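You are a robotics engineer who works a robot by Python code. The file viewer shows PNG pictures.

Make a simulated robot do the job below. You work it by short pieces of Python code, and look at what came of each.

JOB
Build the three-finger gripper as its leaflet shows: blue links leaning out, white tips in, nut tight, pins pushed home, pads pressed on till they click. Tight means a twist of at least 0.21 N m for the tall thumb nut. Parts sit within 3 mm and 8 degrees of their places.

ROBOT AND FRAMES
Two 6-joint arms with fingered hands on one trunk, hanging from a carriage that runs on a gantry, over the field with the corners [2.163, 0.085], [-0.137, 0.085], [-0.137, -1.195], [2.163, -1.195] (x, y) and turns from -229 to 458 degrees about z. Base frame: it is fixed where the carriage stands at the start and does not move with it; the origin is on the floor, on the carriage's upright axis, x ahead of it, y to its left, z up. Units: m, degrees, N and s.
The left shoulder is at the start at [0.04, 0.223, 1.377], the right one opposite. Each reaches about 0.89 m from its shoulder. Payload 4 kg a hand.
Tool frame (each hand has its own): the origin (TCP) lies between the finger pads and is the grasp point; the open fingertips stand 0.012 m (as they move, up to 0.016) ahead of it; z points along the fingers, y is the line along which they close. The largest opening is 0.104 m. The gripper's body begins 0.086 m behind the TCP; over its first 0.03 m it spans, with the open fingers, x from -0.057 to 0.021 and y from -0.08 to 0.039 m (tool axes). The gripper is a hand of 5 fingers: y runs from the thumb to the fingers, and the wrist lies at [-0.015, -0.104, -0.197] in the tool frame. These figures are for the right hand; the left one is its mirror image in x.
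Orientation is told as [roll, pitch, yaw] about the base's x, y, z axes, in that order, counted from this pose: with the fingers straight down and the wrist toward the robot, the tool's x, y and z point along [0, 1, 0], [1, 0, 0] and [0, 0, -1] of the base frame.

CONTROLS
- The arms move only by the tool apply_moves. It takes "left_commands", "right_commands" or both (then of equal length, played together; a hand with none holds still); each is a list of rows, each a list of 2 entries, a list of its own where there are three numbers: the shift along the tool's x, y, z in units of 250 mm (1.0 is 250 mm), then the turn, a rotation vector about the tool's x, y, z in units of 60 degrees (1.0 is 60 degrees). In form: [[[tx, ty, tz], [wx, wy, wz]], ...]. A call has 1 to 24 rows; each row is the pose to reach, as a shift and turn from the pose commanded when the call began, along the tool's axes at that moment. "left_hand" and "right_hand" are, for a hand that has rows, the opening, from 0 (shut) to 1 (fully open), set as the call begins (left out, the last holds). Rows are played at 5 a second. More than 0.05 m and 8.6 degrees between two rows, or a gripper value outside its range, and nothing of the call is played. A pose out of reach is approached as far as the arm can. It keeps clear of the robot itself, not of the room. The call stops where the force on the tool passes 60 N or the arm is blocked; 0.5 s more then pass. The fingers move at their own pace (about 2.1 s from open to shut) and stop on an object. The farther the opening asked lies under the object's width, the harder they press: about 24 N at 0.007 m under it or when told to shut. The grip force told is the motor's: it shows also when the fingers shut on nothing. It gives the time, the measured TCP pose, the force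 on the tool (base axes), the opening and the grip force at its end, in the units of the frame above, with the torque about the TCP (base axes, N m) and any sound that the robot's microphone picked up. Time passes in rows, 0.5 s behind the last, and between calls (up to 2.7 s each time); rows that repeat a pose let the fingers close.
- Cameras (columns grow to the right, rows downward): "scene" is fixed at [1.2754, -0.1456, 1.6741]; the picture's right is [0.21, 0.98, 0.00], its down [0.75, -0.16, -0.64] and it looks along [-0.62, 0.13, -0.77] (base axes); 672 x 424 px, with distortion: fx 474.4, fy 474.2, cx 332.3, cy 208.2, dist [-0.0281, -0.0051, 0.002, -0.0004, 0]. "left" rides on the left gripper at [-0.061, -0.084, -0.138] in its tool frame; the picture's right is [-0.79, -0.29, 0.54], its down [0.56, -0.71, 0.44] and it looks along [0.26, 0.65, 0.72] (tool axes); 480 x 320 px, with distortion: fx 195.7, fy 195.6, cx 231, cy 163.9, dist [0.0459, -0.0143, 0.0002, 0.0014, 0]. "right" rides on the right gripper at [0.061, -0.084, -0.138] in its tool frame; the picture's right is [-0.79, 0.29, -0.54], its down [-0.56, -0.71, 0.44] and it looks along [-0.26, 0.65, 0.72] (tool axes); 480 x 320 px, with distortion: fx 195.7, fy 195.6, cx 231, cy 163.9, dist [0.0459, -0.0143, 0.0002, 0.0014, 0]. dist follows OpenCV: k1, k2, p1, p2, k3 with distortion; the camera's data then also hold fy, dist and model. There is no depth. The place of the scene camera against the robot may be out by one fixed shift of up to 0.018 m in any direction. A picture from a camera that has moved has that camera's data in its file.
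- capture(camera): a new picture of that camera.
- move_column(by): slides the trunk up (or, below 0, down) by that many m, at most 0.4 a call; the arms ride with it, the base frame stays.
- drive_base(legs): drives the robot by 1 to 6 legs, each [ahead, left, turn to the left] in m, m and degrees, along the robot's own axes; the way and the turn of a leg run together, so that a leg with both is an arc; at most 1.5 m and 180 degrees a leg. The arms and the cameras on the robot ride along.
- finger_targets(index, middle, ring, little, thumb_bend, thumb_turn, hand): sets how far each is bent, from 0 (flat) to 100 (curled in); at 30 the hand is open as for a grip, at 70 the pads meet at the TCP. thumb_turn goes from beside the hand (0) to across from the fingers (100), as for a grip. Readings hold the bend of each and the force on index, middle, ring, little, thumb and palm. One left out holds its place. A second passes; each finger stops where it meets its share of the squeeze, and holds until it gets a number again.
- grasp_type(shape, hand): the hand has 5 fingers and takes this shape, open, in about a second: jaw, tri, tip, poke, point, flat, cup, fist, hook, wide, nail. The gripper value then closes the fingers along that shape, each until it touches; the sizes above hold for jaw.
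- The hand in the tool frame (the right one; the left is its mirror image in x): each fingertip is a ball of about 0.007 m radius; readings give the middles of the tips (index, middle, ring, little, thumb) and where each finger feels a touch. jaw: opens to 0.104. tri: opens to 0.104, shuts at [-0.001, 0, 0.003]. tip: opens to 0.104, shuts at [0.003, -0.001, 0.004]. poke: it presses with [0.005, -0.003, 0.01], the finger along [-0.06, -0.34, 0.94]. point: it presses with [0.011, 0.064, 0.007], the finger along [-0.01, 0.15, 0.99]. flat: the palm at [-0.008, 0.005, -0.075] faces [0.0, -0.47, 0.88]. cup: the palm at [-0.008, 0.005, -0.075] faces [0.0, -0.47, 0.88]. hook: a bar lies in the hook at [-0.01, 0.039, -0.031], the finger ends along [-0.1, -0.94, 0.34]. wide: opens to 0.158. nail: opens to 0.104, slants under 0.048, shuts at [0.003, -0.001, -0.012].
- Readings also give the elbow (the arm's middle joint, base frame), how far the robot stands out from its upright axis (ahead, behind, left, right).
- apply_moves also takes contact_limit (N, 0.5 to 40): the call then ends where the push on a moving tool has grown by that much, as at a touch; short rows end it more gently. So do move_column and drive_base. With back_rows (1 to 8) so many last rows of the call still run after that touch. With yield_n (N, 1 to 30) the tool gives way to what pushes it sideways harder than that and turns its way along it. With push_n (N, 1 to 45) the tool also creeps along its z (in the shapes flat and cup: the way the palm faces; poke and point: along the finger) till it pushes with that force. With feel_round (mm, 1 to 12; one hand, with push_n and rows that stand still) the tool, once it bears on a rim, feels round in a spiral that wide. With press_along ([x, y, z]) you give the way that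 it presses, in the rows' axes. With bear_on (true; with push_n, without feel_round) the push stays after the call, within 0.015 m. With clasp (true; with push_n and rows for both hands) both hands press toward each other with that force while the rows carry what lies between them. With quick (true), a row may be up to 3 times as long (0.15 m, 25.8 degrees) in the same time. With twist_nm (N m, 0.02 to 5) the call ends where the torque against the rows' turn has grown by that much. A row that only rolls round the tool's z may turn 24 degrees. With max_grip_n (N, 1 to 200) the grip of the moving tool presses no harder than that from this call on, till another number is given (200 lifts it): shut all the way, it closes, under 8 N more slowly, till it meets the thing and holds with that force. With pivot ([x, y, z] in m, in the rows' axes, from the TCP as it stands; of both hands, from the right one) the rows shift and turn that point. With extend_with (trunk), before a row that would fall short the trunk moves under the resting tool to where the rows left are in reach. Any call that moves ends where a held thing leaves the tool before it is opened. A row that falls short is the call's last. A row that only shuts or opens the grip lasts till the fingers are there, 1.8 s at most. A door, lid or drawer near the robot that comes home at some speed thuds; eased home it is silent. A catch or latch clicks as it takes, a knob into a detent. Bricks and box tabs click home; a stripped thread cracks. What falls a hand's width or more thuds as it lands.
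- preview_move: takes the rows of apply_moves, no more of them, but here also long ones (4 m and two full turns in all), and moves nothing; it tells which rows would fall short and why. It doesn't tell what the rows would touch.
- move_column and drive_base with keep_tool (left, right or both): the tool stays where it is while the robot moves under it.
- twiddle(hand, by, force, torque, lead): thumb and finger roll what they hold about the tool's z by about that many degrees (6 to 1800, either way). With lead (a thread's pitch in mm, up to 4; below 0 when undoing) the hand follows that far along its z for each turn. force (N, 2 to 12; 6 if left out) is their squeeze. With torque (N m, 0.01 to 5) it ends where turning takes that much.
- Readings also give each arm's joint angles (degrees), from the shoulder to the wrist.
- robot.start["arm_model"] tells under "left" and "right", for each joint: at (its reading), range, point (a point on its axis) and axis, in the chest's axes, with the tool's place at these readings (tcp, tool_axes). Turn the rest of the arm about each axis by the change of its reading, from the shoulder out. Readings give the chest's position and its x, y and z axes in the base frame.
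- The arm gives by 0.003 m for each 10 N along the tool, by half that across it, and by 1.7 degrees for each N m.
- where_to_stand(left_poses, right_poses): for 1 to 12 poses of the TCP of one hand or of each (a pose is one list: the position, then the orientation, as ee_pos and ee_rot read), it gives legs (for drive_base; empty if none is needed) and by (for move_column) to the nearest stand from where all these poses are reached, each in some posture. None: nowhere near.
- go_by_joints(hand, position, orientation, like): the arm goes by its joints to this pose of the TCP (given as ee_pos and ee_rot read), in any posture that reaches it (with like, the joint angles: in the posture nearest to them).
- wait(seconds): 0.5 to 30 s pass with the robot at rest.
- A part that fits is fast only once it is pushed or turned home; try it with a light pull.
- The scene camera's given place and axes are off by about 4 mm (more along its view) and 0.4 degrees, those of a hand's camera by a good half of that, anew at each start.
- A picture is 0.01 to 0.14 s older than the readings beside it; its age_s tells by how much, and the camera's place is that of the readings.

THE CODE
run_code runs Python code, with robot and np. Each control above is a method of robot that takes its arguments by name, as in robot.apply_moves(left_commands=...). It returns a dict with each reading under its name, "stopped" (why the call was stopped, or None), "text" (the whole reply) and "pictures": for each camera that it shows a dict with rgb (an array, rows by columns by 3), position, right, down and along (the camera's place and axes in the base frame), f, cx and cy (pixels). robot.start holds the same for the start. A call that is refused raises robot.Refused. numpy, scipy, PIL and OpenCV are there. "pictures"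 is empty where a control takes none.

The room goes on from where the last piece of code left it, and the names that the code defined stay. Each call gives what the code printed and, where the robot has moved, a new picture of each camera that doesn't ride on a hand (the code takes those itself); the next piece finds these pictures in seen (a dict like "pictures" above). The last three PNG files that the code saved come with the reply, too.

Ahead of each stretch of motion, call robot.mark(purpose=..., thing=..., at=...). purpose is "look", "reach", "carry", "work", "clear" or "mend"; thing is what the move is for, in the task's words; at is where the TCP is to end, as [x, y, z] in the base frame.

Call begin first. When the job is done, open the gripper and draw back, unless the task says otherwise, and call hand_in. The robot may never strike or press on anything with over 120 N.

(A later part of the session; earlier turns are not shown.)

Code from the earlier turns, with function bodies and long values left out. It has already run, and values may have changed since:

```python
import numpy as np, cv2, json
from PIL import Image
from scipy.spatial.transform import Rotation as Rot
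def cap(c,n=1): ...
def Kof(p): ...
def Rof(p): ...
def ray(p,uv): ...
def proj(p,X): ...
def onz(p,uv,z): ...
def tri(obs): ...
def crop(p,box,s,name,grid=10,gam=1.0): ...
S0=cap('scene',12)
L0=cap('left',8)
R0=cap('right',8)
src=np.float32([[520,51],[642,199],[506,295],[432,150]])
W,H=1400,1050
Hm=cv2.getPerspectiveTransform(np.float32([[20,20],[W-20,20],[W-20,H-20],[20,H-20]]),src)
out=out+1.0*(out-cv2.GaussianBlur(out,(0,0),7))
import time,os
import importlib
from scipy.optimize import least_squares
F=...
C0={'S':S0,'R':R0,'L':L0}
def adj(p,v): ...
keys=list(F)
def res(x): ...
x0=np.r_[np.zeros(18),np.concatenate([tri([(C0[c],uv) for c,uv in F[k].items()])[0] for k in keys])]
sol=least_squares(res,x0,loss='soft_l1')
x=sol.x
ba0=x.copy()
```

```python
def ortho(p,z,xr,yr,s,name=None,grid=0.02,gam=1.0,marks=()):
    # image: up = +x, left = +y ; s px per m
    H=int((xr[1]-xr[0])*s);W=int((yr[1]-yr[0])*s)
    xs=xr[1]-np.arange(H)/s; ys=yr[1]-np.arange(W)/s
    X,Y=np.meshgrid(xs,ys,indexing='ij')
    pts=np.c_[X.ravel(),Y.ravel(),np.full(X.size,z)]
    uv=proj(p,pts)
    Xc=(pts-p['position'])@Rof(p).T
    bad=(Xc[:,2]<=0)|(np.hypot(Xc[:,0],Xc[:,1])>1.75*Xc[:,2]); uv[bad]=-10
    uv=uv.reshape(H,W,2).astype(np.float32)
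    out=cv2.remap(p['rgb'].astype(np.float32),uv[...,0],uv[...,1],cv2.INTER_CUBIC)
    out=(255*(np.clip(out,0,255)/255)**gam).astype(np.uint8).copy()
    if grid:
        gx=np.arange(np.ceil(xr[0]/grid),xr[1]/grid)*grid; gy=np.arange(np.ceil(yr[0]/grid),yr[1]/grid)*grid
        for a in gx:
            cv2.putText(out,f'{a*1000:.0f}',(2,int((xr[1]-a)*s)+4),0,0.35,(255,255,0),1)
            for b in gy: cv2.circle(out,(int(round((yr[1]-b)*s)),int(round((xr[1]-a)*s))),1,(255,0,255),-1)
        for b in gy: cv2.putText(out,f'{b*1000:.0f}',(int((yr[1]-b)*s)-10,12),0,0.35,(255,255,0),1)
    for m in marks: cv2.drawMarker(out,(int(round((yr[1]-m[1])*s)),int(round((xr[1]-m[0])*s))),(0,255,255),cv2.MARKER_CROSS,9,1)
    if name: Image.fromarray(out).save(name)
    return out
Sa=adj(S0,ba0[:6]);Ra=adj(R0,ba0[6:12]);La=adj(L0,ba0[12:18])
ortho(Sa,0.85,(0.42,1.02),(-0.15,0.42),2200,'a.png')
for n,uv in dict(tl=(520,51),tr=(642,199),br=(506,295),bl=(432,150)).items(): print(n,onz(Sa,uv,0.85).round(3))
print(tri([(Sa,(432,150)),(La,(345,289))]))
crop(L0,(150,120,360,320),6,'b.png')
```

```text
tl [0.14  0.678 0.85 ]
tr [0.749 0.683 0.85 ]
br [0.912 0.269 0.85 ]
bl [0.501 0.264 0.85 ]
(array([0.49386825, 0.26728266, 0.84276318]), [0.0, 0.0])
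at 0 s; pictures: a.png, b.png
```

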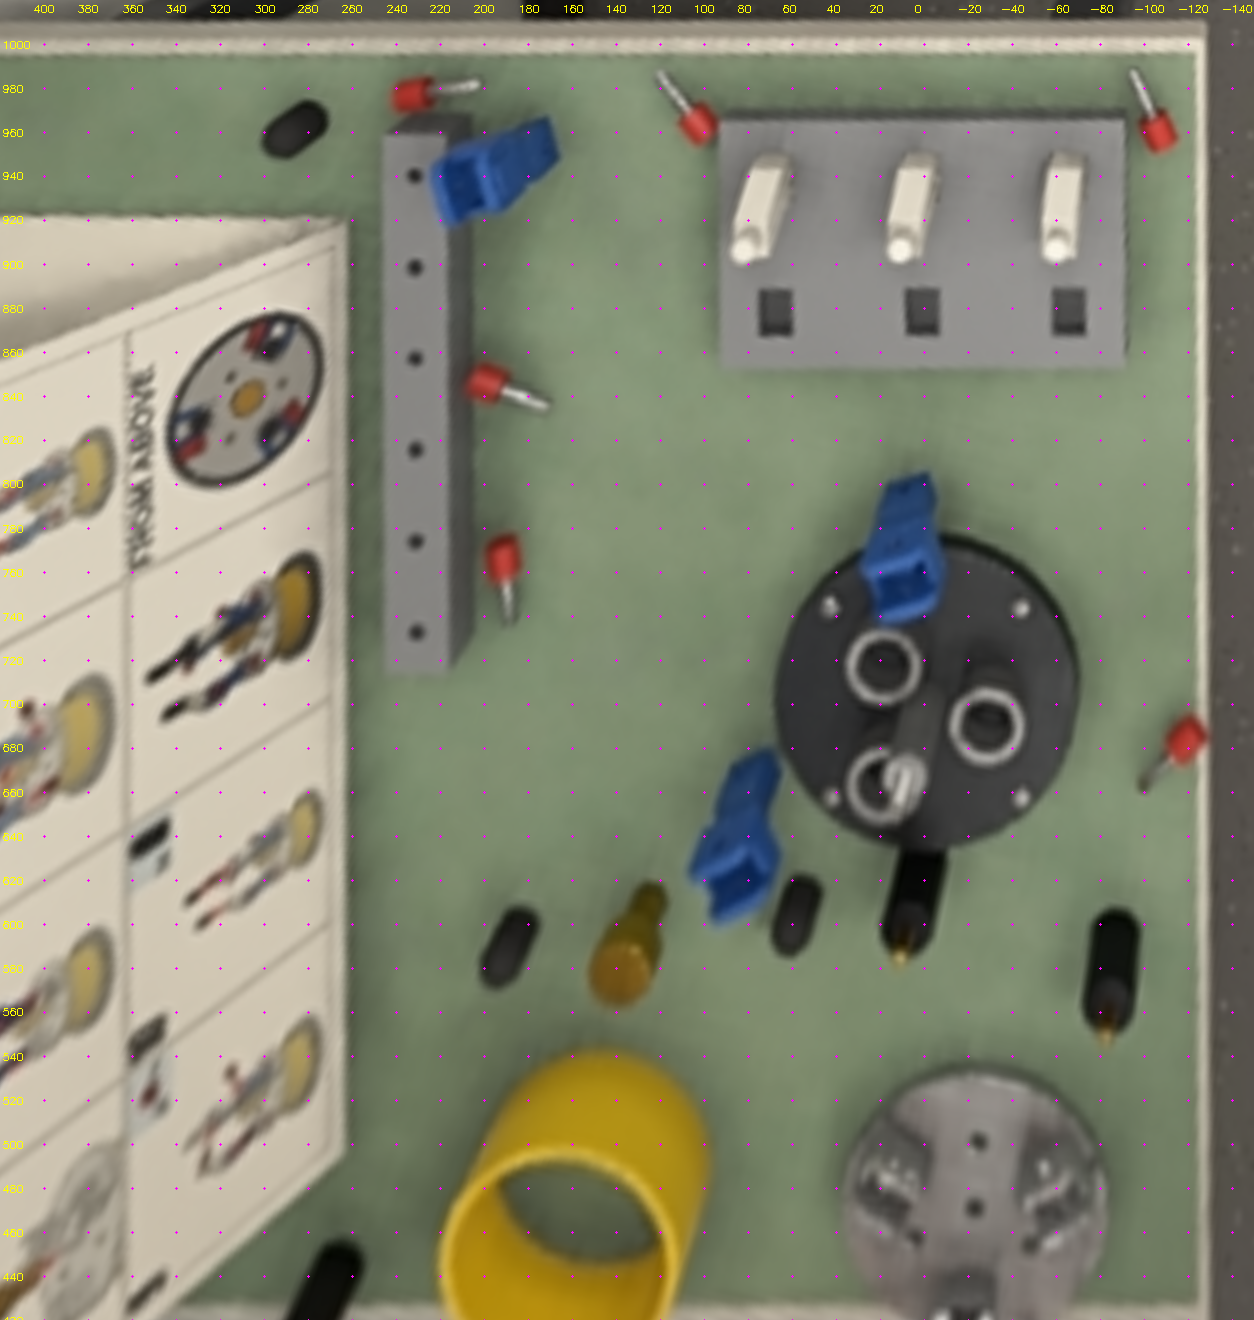

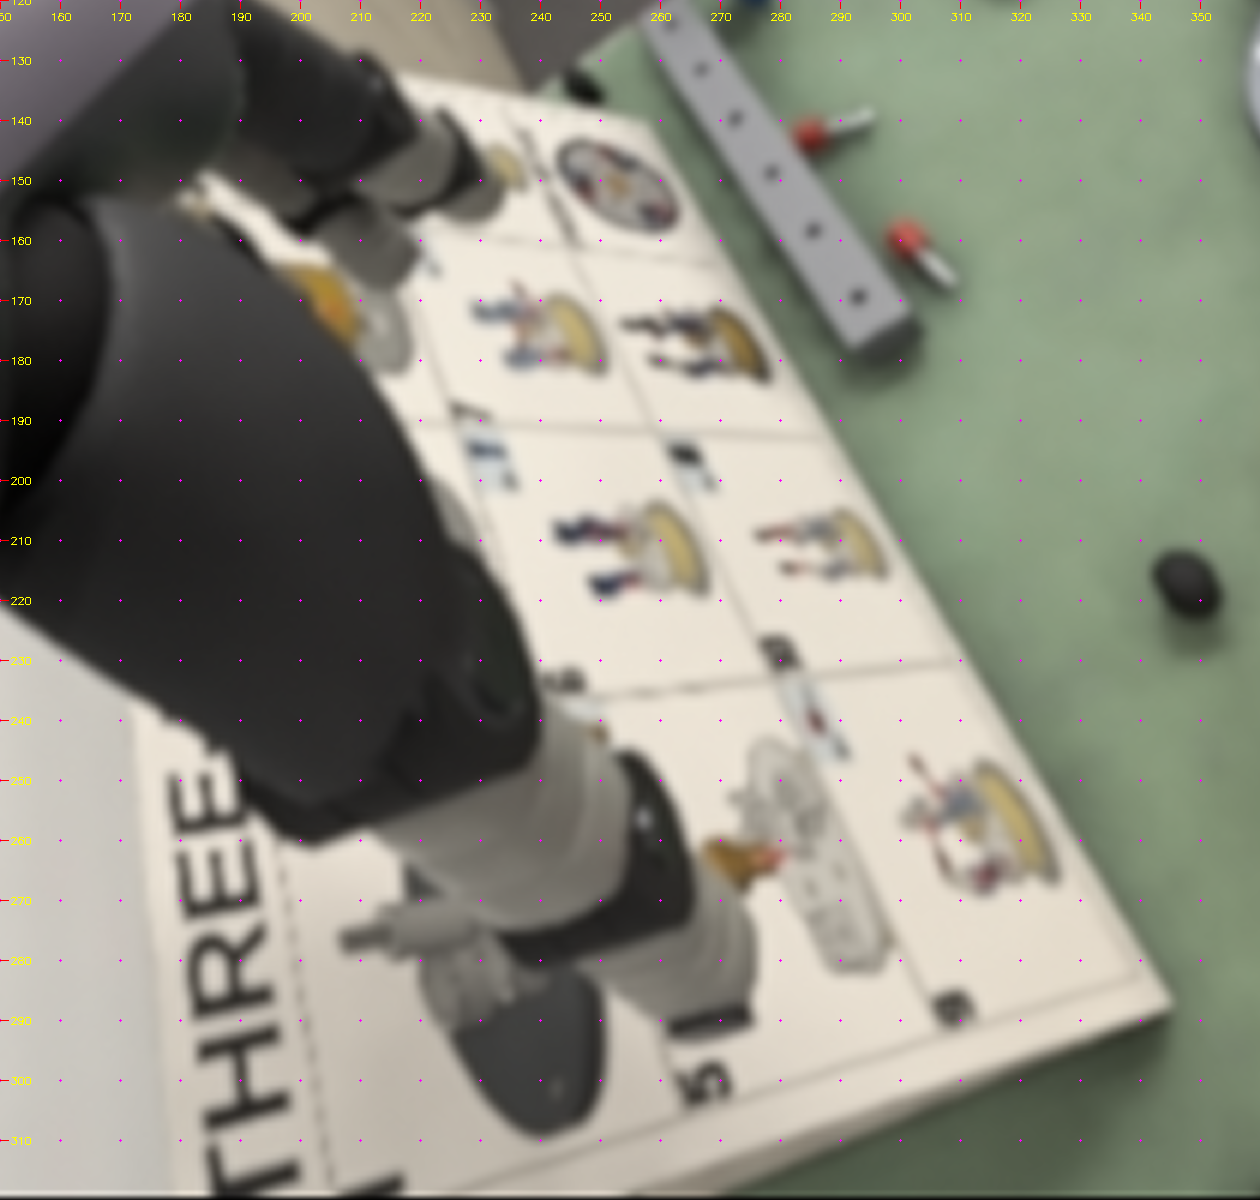

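```python
AM=robot.start['arm_model']
RD=np.array([[0,1,0],[1,0,0],[0,0,-1.]]).T
def Rrpy(rpy): return Rot.from_euler('xyz',rpy,degrees=True).as_matrix()@RD
def rpyR(R): return Rot.from_matrix(R@RD.T).as_euler('xyz',degrees=True)
def Rz(a): a=np.radians(a);c,s=np.cos(a),np.sin(a);return np.array([[c,-s,0],[s,c,0],[0,0,1.]])
def Rax(ax,a):
    ax=np.array(ax,float);ax=ax/np.linalg.norm(ax);K=np.array([[0,-ax[2],ax[1]],[ax[2],0,-ax[0]],[-ax[1],ax[0],0]]);a=np.radians(a)
    return np.eye(3)+np.sin(a)*K+(1-np.cos(a))*K@K
JI=[0,1,3,4,5,6]
def fk(h,q):
    m=AM[h];R=np.eye(3);t=np.zeros(3);pts=[];axs=[]
    for j,qi in zip(JI,q):
        p=np.array(m['point'][j]);a=np.array(m['axis'][j]);a=a/np.linalg.norm(a)
        pts.append(R@p+t);axs.append(R@a)
        Rj=Rax(a,qi-m['at'][j]); t=R@(p-Rj@p)+t; R=R@Rj
    return R@np.array(m['tcp'])+t,R@np.array(m['tool_axes']).T,np.array(pts),np.array(axs)
def ik(h,p,R,q0,it=40):
    q=np.array(q0,float);lo=np.array([AM[h]['range'][j][0] for j in JI]);hi=np.array([AM[h]['range'][j][1] for j in JI])
    for _ in range(it):
        pp,RR,pts,axs=fk(h,q)
        e=np.r_[p-pp,0.3*Rot.from_matrix(R@RR.T).as_rotvec()]
        if np.linalg.norm(e)<1e-4: break
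        J=np.r_[np.cross(axs,pp-pts).T,0.3*axs.T]
        dq=np.degrees(np.linalg.solve(J.T@J+1e-4*np.eye(6),J.T@e)); dq*=min(1,20/np.abs(dq).max())
        q=np.clip(q+dq,lo,hi)
    return q,np.linalg.norm(e),np.minimum(q-lo,hi-q).min()
Q0={h:np.array([AM['right']['at'][j] for j in JI])*np.array([1,0,1,0,1,0]) for h in ['left','right']}
def ikw(h,stand,p,R,q0=None):
    # stand=(x,y,heading,chest z)
    Rc=Rz(stand[2]);c=np.array([stand[0],stand[1],stand[3]])
    q,e,m=ik(h,Rc.T@(np.array(p)-c),Rc.T@R,Q0[h] if q0 is None else q0)
    pts=fk(h,q)[2]@Rc.T+c
    return q,e,m,pts
for dz in (0.48,0.38):
  for d in (0.35,0.45,0.55,0.65):
    for lat in (-0.2,0,0.15):
        ok=[]
        for sgn in (1,-1):
            q=None;last=None
            for yaw in range(0,sgn*181,sgn*10):
                q,e,m,pts=ikw('right',(0,0,0,dz),(d,lat,0),Rrpy([0,0,yaw]),q)
                if e>1e-3 or m<3: break
                last=yaw
            ok.append(last)
        q,e,m,pts=ikw('right',(0,0,0,dz),(d,lat,0),Rrpy([0,0,0]))
        print(dz,d,lat,ok,q.round(),pts[2].round(2))
```

```text
0.48 0.35 -0.2 [None, None] [-21. -21. 125. -12. -66. -13.] [-0.05 -0.1   0.17]
0.48 0.35 0 [None, None] [-26. -23. 114. -64. -22. -64.] [-0.07 -0.09  0.18]
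0.48 0.35 0.15 [None, None] [ -26.  -23.  104. -101.  -26.  -38.] [-0.07 -0.09  0.18]
0.48 0.45 -0.2 [100, -10] [ -4. -15. 110. -12. -69.  -6.] [ 0.05 -0.13  0.15]
0.48 0.45 0 [None, None] [ -5. -23. 101. -49. -55. -11.] [ 0.04 -0.09  0.16]
0.48 0.45 0.15 [None, None] [ -7. -23.  92. -84. -46.  -2.] [ 0.03 -0.09  0.16]
0.48 0.55 -0.2 [130, -140] [ 12. -11.  92. -11. -66.  -0.] [ 0.14 -0.16  0.16]
0.48 0.55 0 [None, None] [ 13. -23.  78. -42. -56.   9.] [ 0.14 -0.09  0.18]
0.48 0.55 0.15 [None, None] [ 15. -23.  65. -64. -54.  24.] [ 0.15 -0.09  0.18]
0.48 0.65 -0.2 [70, -80] [ 29.  -8.  66.  -9. -58.   4.] [ 0.23 -0.17  0.2 ]
0.48 0.65 0 [None, None] [ 35. -23.  45. -37. -49.  25.] [ 0.24 -0.09  0.24]
0.48 0.65 0.15 [None, None] [ 59. -23.   2. -63. -36.  71.] [ 0.33 -0.09  0.34]
0.38 0.35 -0.2 [None, None] [-13. -23. 139. -19. -86. -22.] [ 0.   -0.09  0.06]
0.38 0.35 0 [None, None] [ -45.  -23.  139. -164.   60.  106.] [-0.16 -0.09  0.14]
0.38 0.35 0.15 [None, None] [ -66.  -23.  136. -164.   61.   43.] [-0.24 -0.09  0.22]
0.38 0.45 -0.2 [None, None] [  3. -20. 123. -16. -87. -11.] [ 0.09 -0.1   0.06]
0.38 0.45 0 [None, None] [  -7.  -23.  107. -104.  -37.  -21.] [ 0.03 -0.09  0.06]
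0.38 0.45 0.15 [None, None] [ -10.  -23.   98. -106.  -39.  -25.] [ 0.01 -0.09  0.06]
0.38 0.55 -0.2 [80, -20] [ 17. -14. 104. -13. -83.  -3.] [ 0.17 -0.14  0.07]
0.38 0.55 0 [None, None] [ 16. -23.  93. -46. -71.  -2.] [ 0.16 -0.09  0.08]
0.38 0.55 0.15 [None, None] [ 16. -23.  85. -75. -68.   5.] [ 0.16 -0.09  0.08]
0.38 0.65 -0.2 [90, -100] [ 32.  -9.  80. -10. -75.   2.] [ 0.25 -0.17  0.11]
0.38 0.65 0 [None, None] [ 35. -23.  64. -35. -66.  15.] [ 0.25 -0.09  0.14]
0.38 0.65 0.15 [None, None] [ 40. -23.  47. -51. -63.  32.] [ 0.27 -0.09  0.16]
at 0 s; pictures: none, as the robot has not moved
```

```python
for dz in (0.60,0.52,0.44):
  print('dz',dz)
  for d in (0.25,0.35,0.45,0.55,0.65):
    row=[]
    for lat in (-0.6,-0.5,-0.4,-0.3,-0.2,-0.1,0,0.1):
        good=[]
        for yaw in range(-180,181,20):
            q,e,m,pts=ikw('right',(0,0,0,dz),(d,lat,0),Rrpy([0,0,yaw]))
            good.append('#' if (e<1e-3 and m>2) else '.')
        good[9]={'#':'O','.':'o'}[good[9]]
        row.append(''.join(good))
    print(d,' '.join(row))
```

```text
dz 0.6
0.25 .########O####..... .########O########. ..#######O#######.. ..#######O######... .........O######... .........o..####... .........o......... .........o.........
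0.35 .########O##....... .########O#######.. .########O#######.. ..#######O######... ..#.....#O######... .........o.######.. .........o......... .........o.........
0.45 ....#####O#........ ..#######O###...... .########O#####.... .########O########. ..#######O########. .........o########. .........o...###... .........o.........
0.55 .........o......... .....####O#........ .....####O##....... ....#####O###...... .....####O####..... ........#O####..... .........o..##..... .........o.........
0.65 .........o......... .........o......... .........o......... ........#O......... ........#O#........ .........O#........ .........o......... .........o.........
dz 0.52
0.25 ..######.o#.#####.. ...######o..#####.. ...######O######... ...######O######... .........o#####.... .........o...##.... .........o......... .........o.........
0.35 .########O####..... ...######O######... ...######O######... ...######O#####.... .........O#####.... .........o..###.... .........o......... .........o.........
0.45 ..#######O##....... .########O#####.... ..#######O######... ...######O#####.... ...#....#O#####.... .........o.#####... .........o......... .........o.........
0.55 .....####O......... ....#####O##....... ...######O####..... ...######O#####.... ...######O######... .........o######... .........o...##.... .........o.........
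0.65 .........o......... .......##o......... ......###O#........ ......###O##....... ......###O###...... .......##O###...... .........o.#....... .........o.........
dz 0.44
0.25 ..##.....o...####.. ....##...o.....##.. ....####.o....###.. .......##o######... .........o...##.... .........o......... .........o......... .........o.........
0.35 ...####..o.####.... ....####.o..###.... ....#####O#####.... ....#####O#####.... .........o####..... .........o...#..... .........o......... .........o.........
0.45 .########O###...... ...######O#####.... ....#####O#####.... ....#####O#####.... .........O####..... .........o..##..... .........o......... .........o.........
0.55 ....#####O#........ ...######O###...... ..#######O#####.... ...######O#####.... ...###.##O#####.... .........o.######.. .........o....##... .........o.........
0.65 .......#.o......... .....####O#........ .....####O##....... .....####O###...... .....####O####..... .........O####..... .........o..#...... .........o.........
at 0 s; pictures: none, as the robot has not moved
```

```python
def onplane(p,uv,p0,n):
    o,d=ray(p,uv); return o+d*np.dot(np.array(p0)-o,n)/np.dot(d,n)
print(onplane(Sa,(520,51),(0.497,0,0),(1,0,0)),onplane(Sa,(642,199),(0.915,0,0),(1,0,0)))
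print('table corner',onz(Sa,(623,316),0.847))
for uv in [(484,372),(505,415),(455,55),(478,85)]: print(uv,onz(Sa,uv,0.0).round(3),onz(Sa,uv,0.847).round(3))
for uv in [(250,110),(300,60),(344,0)]: print(uv,onz(La,uv,0.0).round(3))
print('blue leaflet',onz(Sa,(405,91),0.847),onz(Sa,(366,16),0.847))
print('M3',onz(Sa,(428.3,119.3),0.8995))
robot.capture(camera='left')
crop(S0,(340,0,672,424),3,'a.png',grid=20)
crop(L0,(0,0,480,320),3,'b.png',grid=20)
```

```text
[0.497      0.41751548 1.10564207] [0.915      0.4210317  1.10551095]
table corner [0.99948288 0.47110729 0.847     ]
(484, 372) [0.799 0.501 0.   ] [1.043 0.168 0.847]
(505, 415) [ 0.951  0.512 -0.   ] [1.118 0.174 0.847]
(455, 55) [-1.083  1.125  0.   ] [0.118 0.475 0.847]
(478, 85) [-0.768  1.143  0.   ] [0.273 0.484 0.847]
(250, 110) [2.122 0.269 0.   ]
(300, 60) [ 2.252 -0.385  0.   ]
(344, 0) [ 2.558 -1.04   0.   ]
blue leaflet [0.25788079 0.27125884 0.847     ] [-0.15891451  0.26728405  0.847     ]
M3 [0.44305355 0.26607384 0.8995    ]
at 0 s; pictures: a.png, b.png
```

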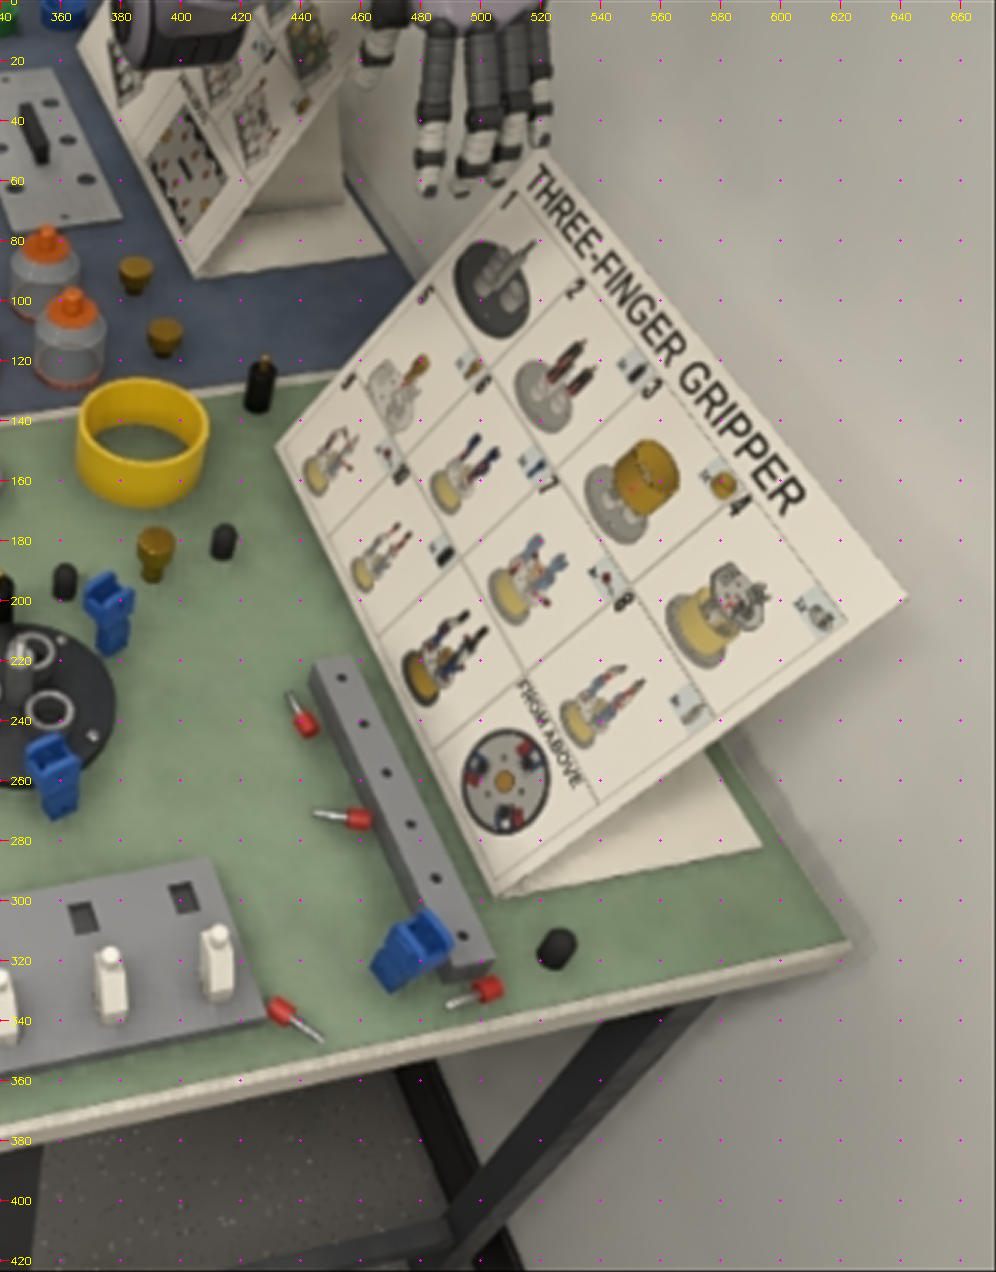

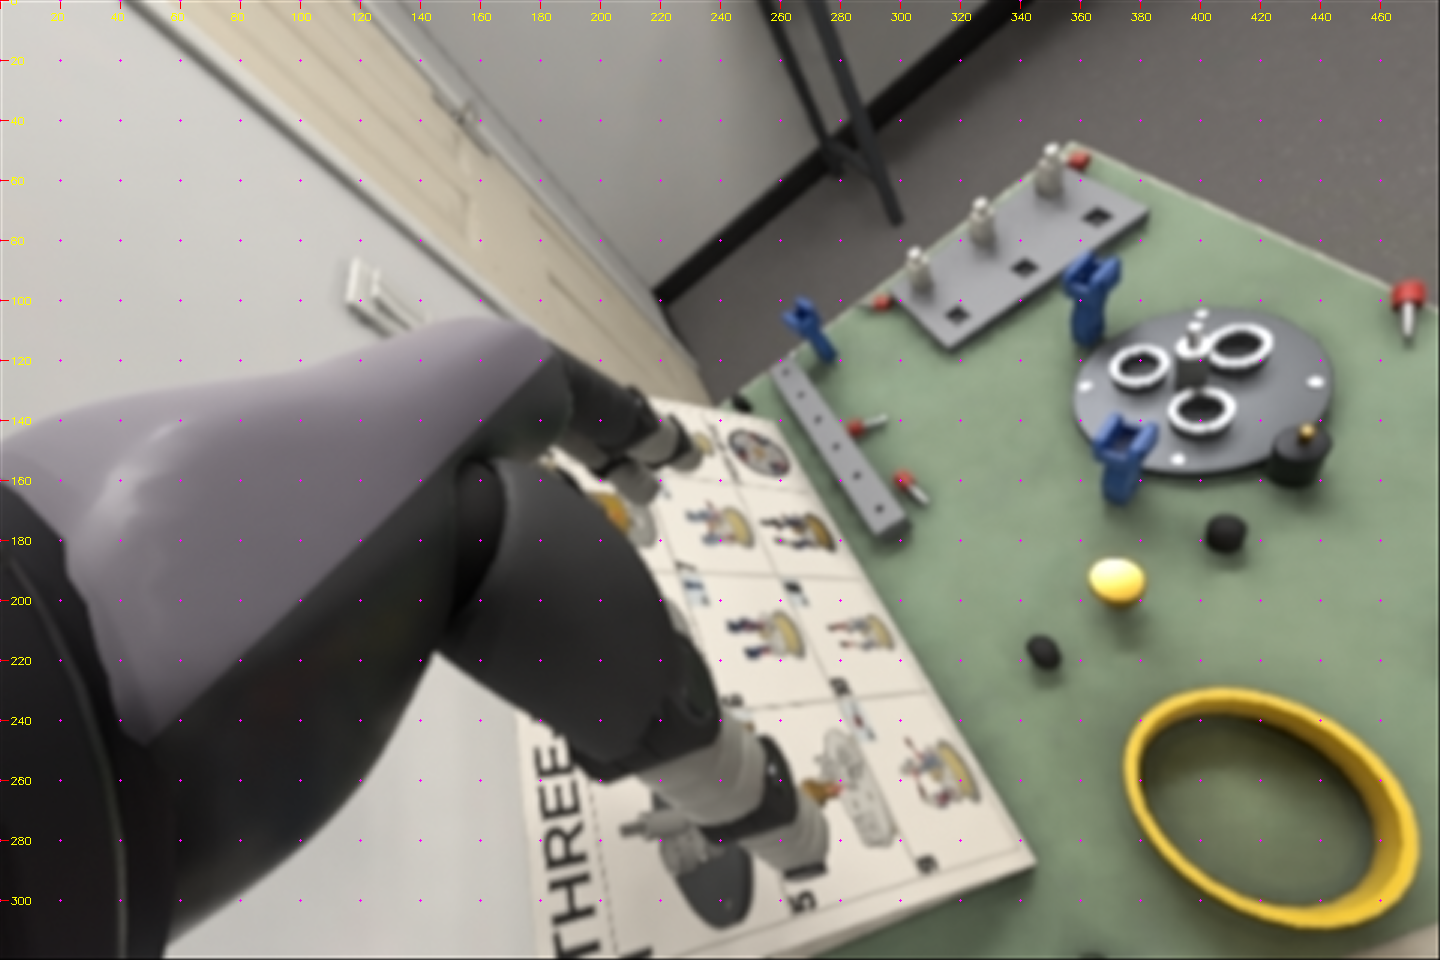

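```python
S0=cap('scene',40);Sa=adj(S0,ba0[:6])
def twist_leg(disp,th):
    t=np.radians(th)
    if abs(t)<1e-6: return [float(disp[0]),float(disp[1]),0.]
    V=np.array([[np.sin(t),-(1-np.cos(t))],[1-np.cos(t),np.sin(t)]])/t
    v=np.linalg.solve(V,disp); return [float(v[0]),float(v[1]),float(th)]
legs=[twist_leg((0.04,-0.26),20),twist_leg((Rz(-20)@[0.17,-0.05,0])[:2],70)]
def sweep(s,legs,pts):
    x,y,h=s;out=[]
    for a,l,t in legs:
        for i in range(50):
            d=Rz(h+t/100)@[a/50,l/50,0];x+=d[0];y+=d[1];h+=t/50
            out.append([(Rz(h)@[p[0],p[1],0])[:2]+[x,y] for p in pts])
    return np.array(out),(x,y,h)
o,e=sweep((0,0,0),legs,[(0.64,0.33),(0.665,-0.19)]);print(legs,e,o[:,:,1].max(0))
ST={}
def upd(r,show=True,hands=('right',)):
    global ST
    ST=r
    if show:
        print('t',r['time'],'stopped:',r['stopped'])
        for h in hands: print(h,'pos',r[h+'_ee_pos'],'rot',r[h+'_ee_rot'],'F',r[h+'_force'],'M',r[h+'_moment'],'gap',r[h+'_finger_gap'],'grip',r[h+'_finger_force'],r[h+'_finger forces'])
        ex=[l for l in r['text'].split('\n') if not l.startswith(('left_','right_','time','trunk','robot x','stands','chest'))]
        if ex: print(ex)
    return r
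robot.mark(purpose='reach',thing='motor',at=[0.443,0.266,0.88])
upd(robot.move_column(by=0.09))
r=upd(robot.drive_base(legs=legs));print(r['text'])
R1=cap('right',8);crop(R1,(0,0,480,320),3,'a.png',grid=20)
```

```text
[[-0.005785544327522872, -0.2643359224661202, 20.0], [0.06022679187763553, -0.17885227720439298, 70.0]] (np.float64(0.2100043104102521), np.float64(-0.3100017718804033), 90.00000000000006) [0.40422678 0.35499823]
t 1.6 stopped: None
right pos [0.5905, -0.1978, 1.0698] rot [-0.1, 0.1, 0.0] F [0.5, -0.2, -0.5] M [0.02, 0.0, 0.0] gap 0.1035 grip 0.0 [0.1, 0.0, 0.1, 0.1, 0.1, 0.0]
t 6.6 stopped: None
right pos [0.4033, 0.2839, 1.0719] rot [0.0, 0.0, 90.5] F [-0.2, -0.1, 0.0] M [0.03, 0.01, -0.04] gap 0.1036 grip 0.0 [0.0, 0.1, 0.0, 0.0, 0.0, 0.0]
time: 6.6
left_ee_pos: [-0.061, 0.2515, 1.2778]
left_ee_rot: [0.0, 0.1, 90.5]
left_force: [-0.7, -0.5, 0.0]
left_moment: [-0.01, -0.01, 0.01]
left_finger_gap: 0.1037
left_finger_force: 0.1
left_shape: jaw
left_bend: [30.0, 30.0, 30.0, 30.0, 30.0, 98.0]
left_finger forces: [0.0, 0.0, 0.1, 0.1, 0.0, 0.1]
left_fingertips: [[-0.0106, 0.0575, 0.0023], [0.0105, 0.0589, 0.0041], [0.0308, 0.0596, -0.0002], [0.055, 0.0545, -0.0182], [-0.0001, -0.0593, 0.0027]]
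left_joint angles: [39.4, -0.9, 0.0, 111.5, -1.0, -113.9, -0.3]
left_elbow: [-0.011, -0.0297, 1.2202]
right_ee_pos: [0.4033, 0.2839, 1.0719]
right_ee_rot: [0.0, 0.0, 90.5]
right_force: [-0.2, -0.1, 0.0]
right_moment: [0.03, 0.01, -0.04]
right_finger_gap: 0.1036
right_finger_force: 0.0
right_shape: jaw
right_bend: [30.0, 30.0, 30.0, 30.0, 30.0, 98.0]
right_finger forces: [0.0, 0.1, 0.0, 0.0, 0.0, 0.0]
right_fingertips: [[0.0106, 0.058, 0.0025], [-0.0099, 0.0599, 0.004], [-0.0312, 0.0583, 0.0003], [-0.0552, 0.0548, -0.0174], [0.0003, -0.059, 0.0029]]
right_joint angles: [21.9, -11.6, 0.0, 93.3, -11.5, -78.1, -0.7]
right_elbow: [0.3623, -0.1143, 1.1647]
trunk travel left (down, up): [-0.639, 0.161]
robot x, y, heading: [0.2104, -0.3072, 90.6]
stands out: [0.666, 0.094, 0.329, 0.289]
chest position: [0.2124, -0.3095, 1.4661]
chest axes: [[-0.0097, 1.0, 0.0001], [-1.0, -0.0097, 0.0], [0.0, -0.0001, 1.0]]
at 7 s; pictures: scene, a.png
```

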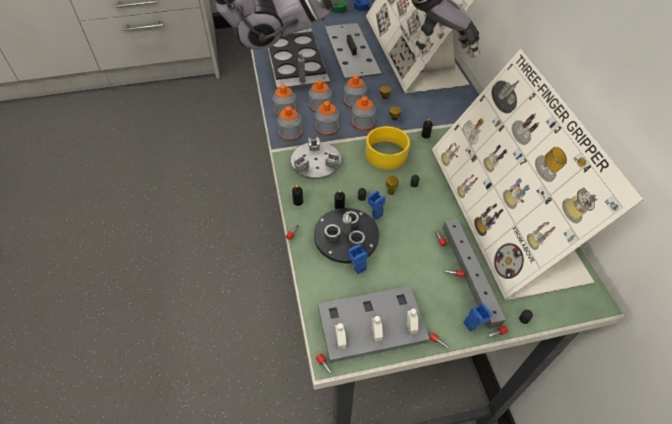

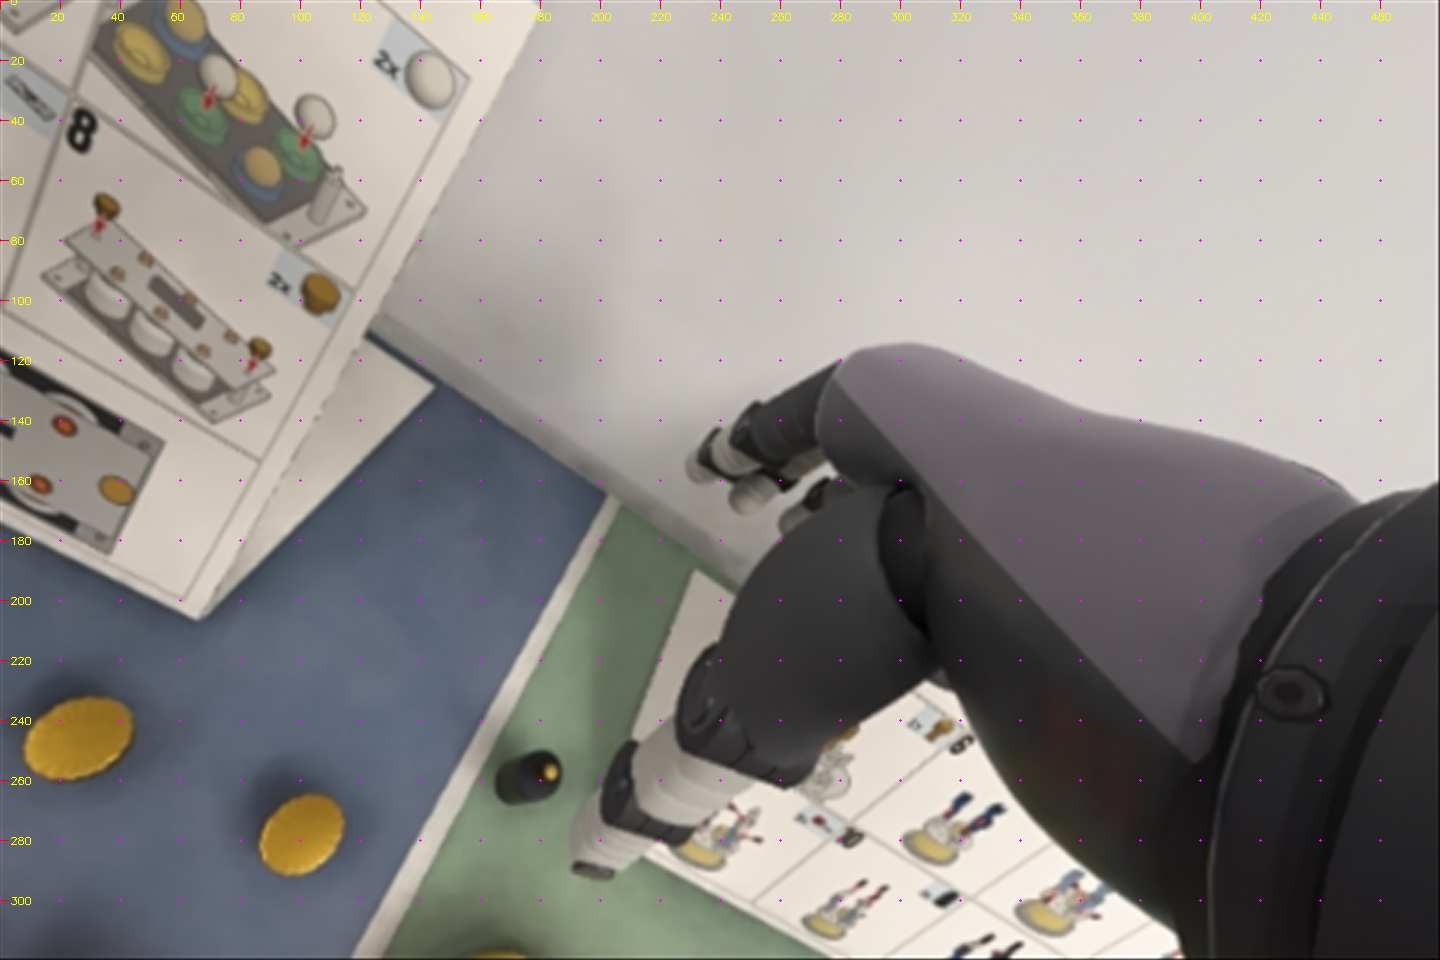

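```python
VIEWS={'R0':R0,'L0':L0,'R1':R1}
def pose(h='right'): return np.array(ST[h+'_ee_pos'],float),Rrpy(ST[h+'_ee_rot'])
def stand():
    c=ST['chest position'];a=ST['chest axes'][0];return (c[0],c[1],np.degrees(np.arctan2(a[1],a[0])),c[2])
def qnow(h): return np.array([ST[h+'_joint angles'][j] for j in JI])
def cur6(h='right',near=None):
    v=np.r_[ST[h+'_ee_pos'],ST[h+'_ee_rot']].astype(float)
    ref=stand()[2]%360 if near is None else near
    v[5]=(v[5]-ref+180)%360-180+ref
    return v
def plan(wps,v=0.044,w=8.0,blend=0.03,ramp=2.0,vend=None):
    W=np.array(wps,float); sc=np.array([1,1,1,v/w,v/w,v/w])
    U=W*sc; pts=[U[0]]
    for i in range(1,len(U)-1):
        a,b=U[i-1]-U[i],U[i+1]-U[i]
        la=max(np.linalg.norm(a[:3]),np.linalg.norm(a[3:]),1e-9);lb=max(np.linalg.norm(b[:3]),np.linalg.norm(b[3:]),1e-9)
        A=U[i]+a*min(blend/la,0.5);B=U[i]+b*min(blend/lb,0.5)
        for t in np.linspace(0,1,9): pts.append((1-t)**2*A+2*t*(1-t)*U[i]+t*t*B)
    pts.append(U[-1]);pts=np.array(pts)
    d=np.diff(pts,axis=0);ds=np.maximum(np.linalg.norm(d[:,:3],axis=1),np.linalg.norm(d[:,3:],axis=1))+1e-9
    s=np.r_[0,np.cumsum(ds)];L=s[-1]
    n=1
    while True:
        k=np.arange(n)+0.5; wv=np.minimum(1,np.minimum(k/ramp+0.15,(n-k)/ramp+0.05)) if ramp else np.ones(n)
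        if wv.sum()*v>=L: break
        n+=1
    ss=np.cumsum(wv)/wv.sum()*L
    return np.array([np.interp(ss,s,pts[:,j]) for j in range(6)]).T/sc
def torows(p0,R0_,P6):
    rows=[]
    for x in P6:
        R=Rrpy(x[3:]); rows.append([(R0_.T@(x[:3]-p0)/0.25).tolist(),(np.degrees(Rot.from_matrix(R0_.T@R).as_rotvec())/60).tolist()])
    return rows
def check(h,P6,st=None,q=None,verbose=True):
    st=st or stand();q=qnow(h) if q is None else q;mm=999;me=0;dq=0;zel=9
    for x in P6:
        q2,e,m,pts=ikw(h,st,x[:3],Rrpy(x[3:]),q);dq=max(dq,np.abs(q2-q).max());q=q2;mm=min(mm,m);me=max(me,e);zel=min(zel,pts[2,2])
    if verbose: print(f'rows {len(P6)} ik err {me*1000:.1f}mm margin {mm:.0f} maxdq {dq:.0f} elbow z {zel:.2f} qend',q.round())
    return me,mm,dq,q
def play(h,P6,hand=None,show=True,**kw):
    P6=np.array(P6,float);nch=int(np.ceil(len(P6)/22))
    if len(P6)<=24 and abs(P6[-1,5]-P6[0,5])<168: nch=1
    for i,ch in enumerate(np.array_split(P6,nch)):
        p0,R0_=pose(h);a={h+'_commands':torows(p0,R0_,ch)}
        if hand is not None and i==0: a[h+'_hand']=float(hand)
        r=robot.apply_moves(**a,**kw);upd(r,show and (i==nch-1 or bool(r['stopped'])),(h,))
        if r['stopped']: break
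    return r
def go(h,wps,hand=None,dry=False,v=0.044,w=8.0,blend=0.03,ramp=2.0,hold=0,**kw):
    c=cur6(h,near=None)
    P6=plan([c]+list(wps),v,w,blend,ramp)
    if hold: P6=np.r_[P6,np.repeat(P6[-1:],hold,0)]
    me,mm,dq,q=check(h,P6)
    if dry:
        p0,R0_=pose(h);idx=np.unique(np.linspace(0,len(P6)-1,min(24,len(P6))).astype(int))
        try: print(robot.preview_move(**{h+'_commands':torows(p0,R0_,P6[idx])})['text'])
        except Exception as e: print('preview',e)
        return P6
    assert me<0.002,'ik'
    return play(h,P6,hand,**kw)
r=upd(robot.grasp_type(shape='tri',hand='right'));print(r['right_fingertips'],r['right_bend'])
print('M3',tri([(Sa,(428.3,119.3)),(R1,(183.7,257.2))]),onz(R1,(183.7,257.2),0.8995))
R1b=cap('right',4);crop(R1b,(120,100,360,320),5,'a.png',grid=20)
```

```text
t 7.5 stopped: None
right pos [0.4036, 0.2836, 1.0718] rot [0.0, 0.0, 90.4] F [0.0, -1.0, 0.5] M [-0.01, 0.0, 0.0] gap 0.1037 grip 0.1 [0.0, 0.1, 0.0, 0.0, 0.1, 0.0]
[[0.0106, 0.058, 0.0025], [-0.0099, 0.0599, 0.004], [-0.0261, -0.0072, -0.0521], [-0.0418, -0.0087, -0.056], [0.0003, -0.059, 0.0029]] [30.0, 30.0, 93.0, 93.0, 30.0, 98.0]
M3 (array([0.44115948, 0.26965996, 0.89799974]), [2.5, 2.5]) [0.44144481 0.27184613 0.8995    ]
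at 7 s; pictures: scene, a.png
```

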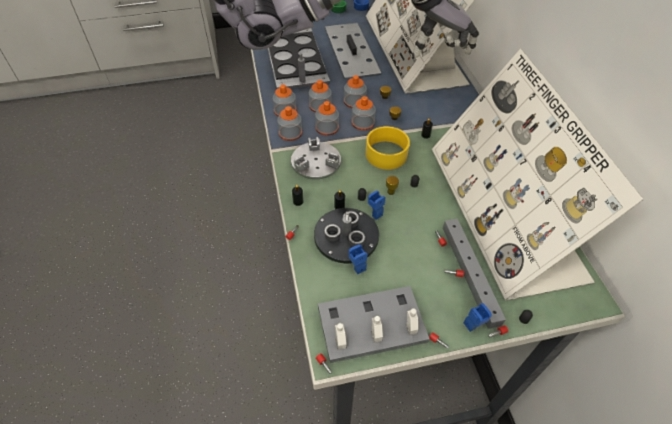

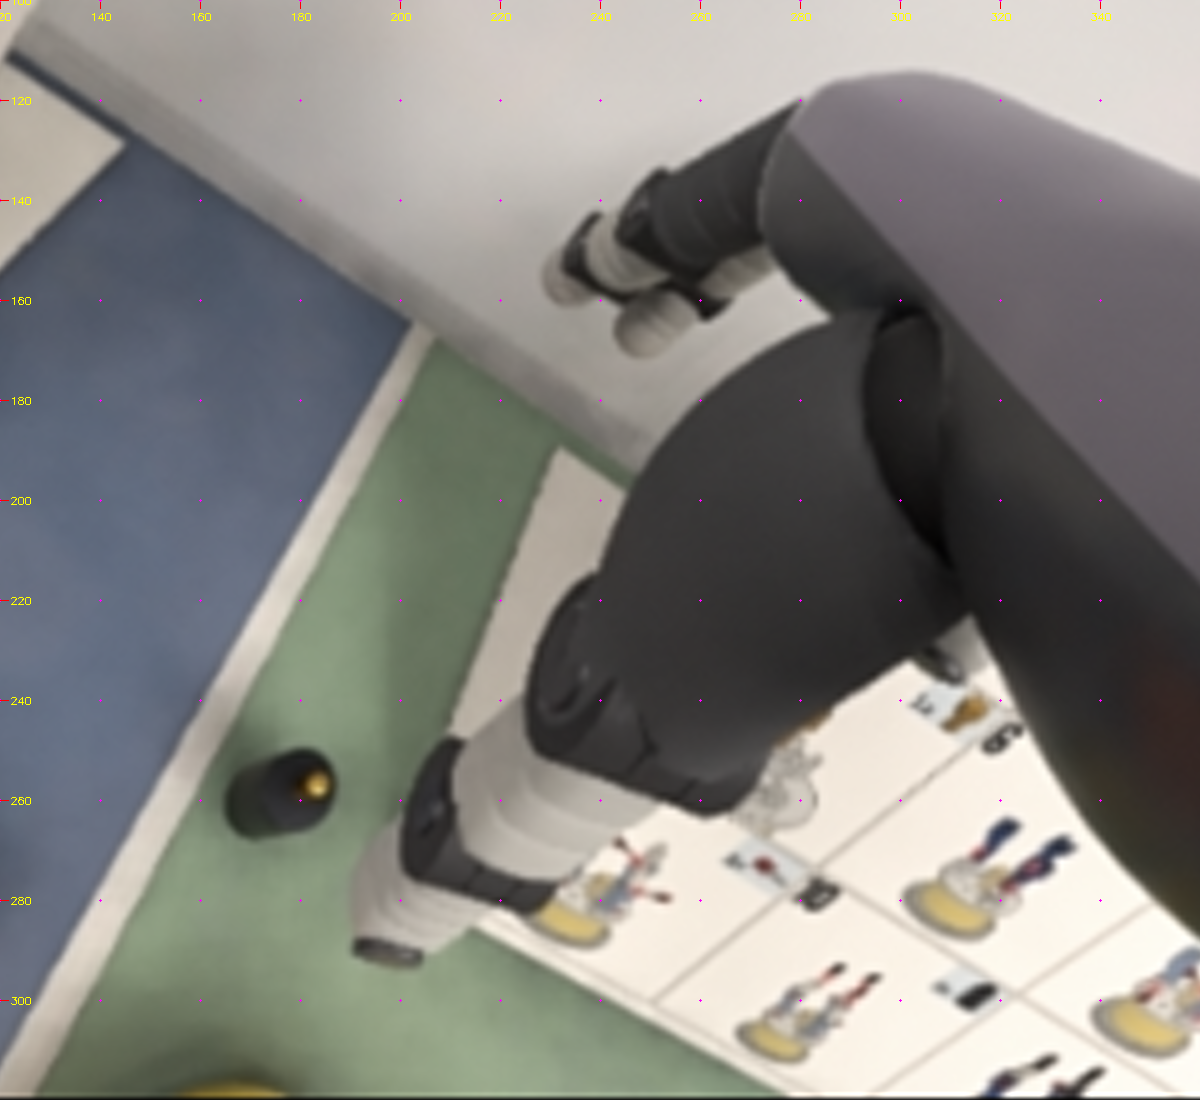

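```python
robot.mark(purpose='reach',thing='motor',at=[0.4415,0.271,0.88])
go('right',[[0.4415,0.271,0.97,0,0,120],[0.4415,0.271,0.925,0,0,120]],hand=0.48)
print(ST['right_fingertips'],ST['chest position'])
R2=cap('right',6);VIEWS['R2']=R2;S2=cap('scene',8)
crop(R2,(120,140,300,300),6,'a.png');crop(S2,(380,50,470,160),8,'b.png')
```

```text
rows 7 ik err 0.0mm margin 13 maxdq 8 elbow z 1.15 qend [ 20.   2.  74.  22. -62. -34.]
t 9.4 stopped: None
right pos [0.4421, 0.2692, 0.9234] rot [-0.2, 0.0, 120.2] F [0.0, -0.3, -0.9] M [0.0, -0.05, 0.0] gap 0.0504 grip 0.1 [0.0, 0.0, 0.0, 0.0, 0.0, 0.0]
["right joints allow a turn about the tool's z of: [130.0, -60.0]"]
[[0.0084, 0.0316, 0.0041], [-0.0098, 0.0331, 0.0039], [-0.0264, -0.0079, -0.0557], [-0.0416, -0.0111, -0.0619], [-0.0004, -0.0335, 0.0029]] [0.2125, -0.3097, 1.4661]
at 9 s; pictures: scene, a.png, b.png
```

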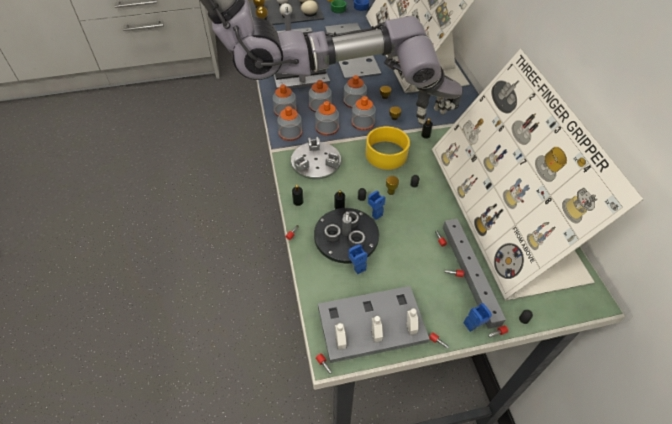

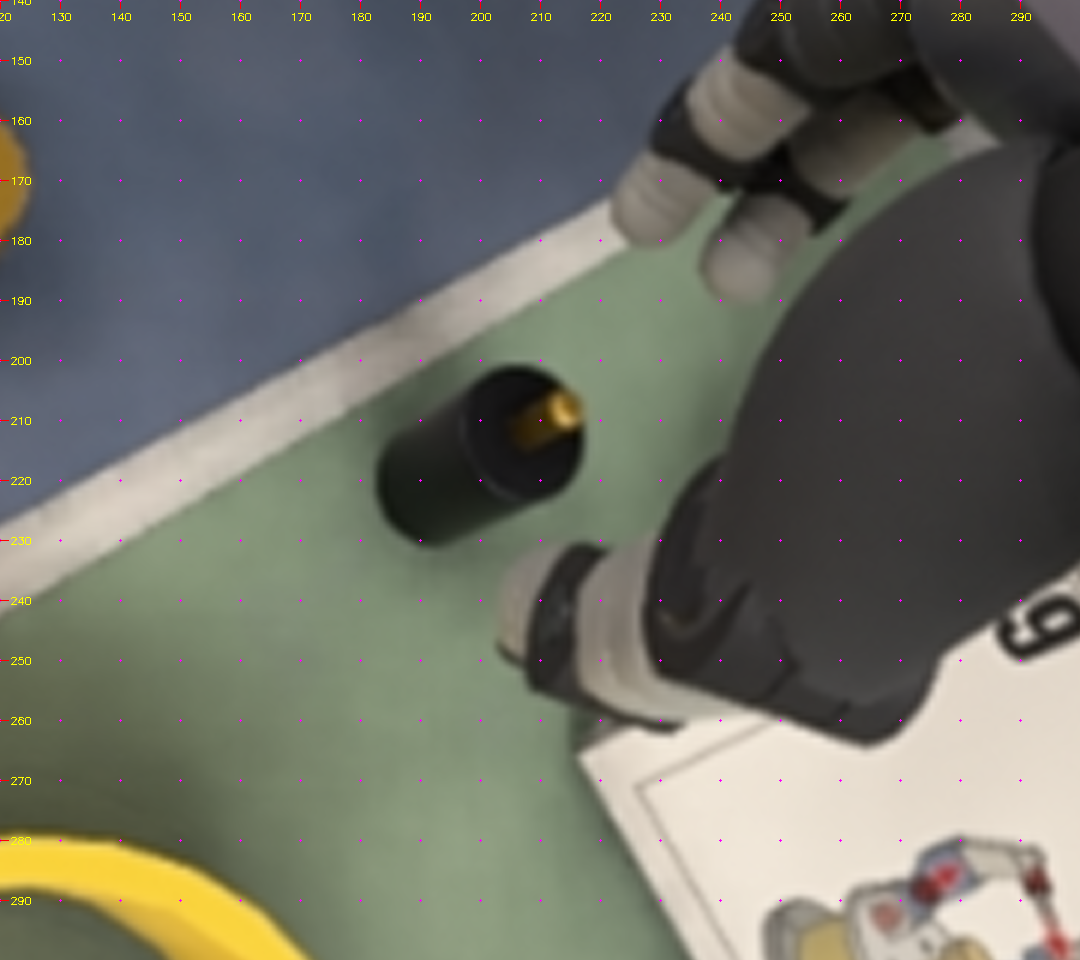

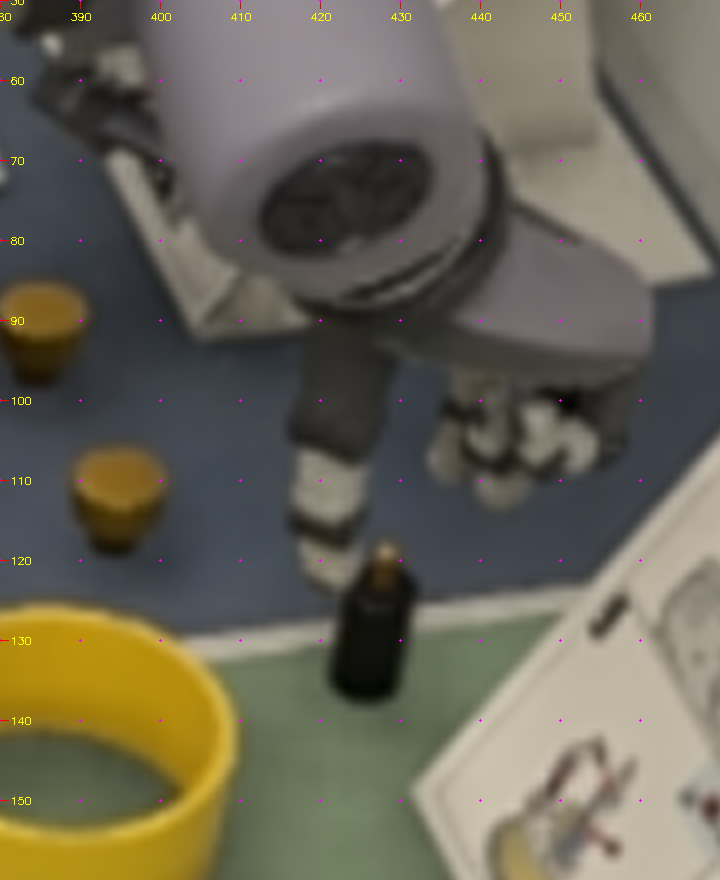

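```python
r=robot.capture(camera='right');print(list(r.keys()))
def tool_of(p,h='right'):
    # tool pose from camera data, using constant mount
    return p['position']-Rof(p).T@MOUNT[h][1], Rof(p).T@MOUNT[h][0]
s0=robot.start
MOUNT={}
for h,p in (('right',R0),('left',L0)):
    Rt=Rrpy(s0[h+'_ee_rot']);pt=np.array(s0[h+'_ee_pos'])
    print(h,(Rt.T@(p['position']-pt)).round(4),(Rof(p)@Rt).round(4))
    MOUNT[h]=(Rof(p)@Rt,Rof(p)@(p['position']-pt))
for p in (R1,R1b,R2):
    t,R=tool_of(p);print(t.round(4),rpyR(R).round(2))
t,R=tool_of(R2)
print(proj(R2,t+np.array(ST['right_fingertips'])@R.T))
print(tri([(Sa,(428.3,119.3)),(R1,(183.7,257.2)),(R2,(213.8,208.2))]),tri([(R1,(183.7,257.2)),(R2,(213.8,208.2))]))
for z in (0.895,0.8995): print(onz(R2,(213.8,208.2),z))
for z in (0.885,0.89): print('top',onz(R2,(207.3,212),z))
for z in (0.845,0.85): print('bot',onz(R2,(192,221.2),z))
```

```text
['stopped', 'text', 'taken', 'pictures']
right [ 0.0601 -0.0848 -0.1382] [[-0.7902  0.2867 -0.5416]
 [-0.5567 -0.7053  0.439 ]
 [-0.256   0.6485  0.7169]]
left [-0.061  -0.0833 -0.1397] [[-0.7895 -0.2874  0.5423]
 [ 0.5572 -0.706   0.4371]
 [ 0.2572  0.6473  0.7175]]
[0.4043 0.2842 1.0706] [-0.11  0.17 90.57]
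[0.4046 0.284  1.0705] [-0.11  0.15 90.55]
[0.4411 0.2699 0.9228] [ -0.3    0.16 120.3 ]
[[228.08620644 173.19493752]
 [243.06433074 181.90546923]
 [299.87817486 209.10837639]
 [324.03081251 222.63497229]
 [212.76280333 241.91233633]]
(array([0.44022887, 0.27021939, 0.89822719]), [3.0, 2.3, 1.7]) (array([0.43987466, 0.27077408, 0.90086459]), [1.3, 1.3])
[0.43913034 0.27362556 0.895     ]
[0.43891795 0.27071438 0.8995    ]
top [0.43905014 0.27124803 0.885     ]
top [0.43882985 0.26826486 0.89      ]
bot [0.43959399 0.27184871 0.845     ]
bot [0.43940191 0.26940433 0.85      ]
at 9 s; pictures: none, as the robot has not moved
```

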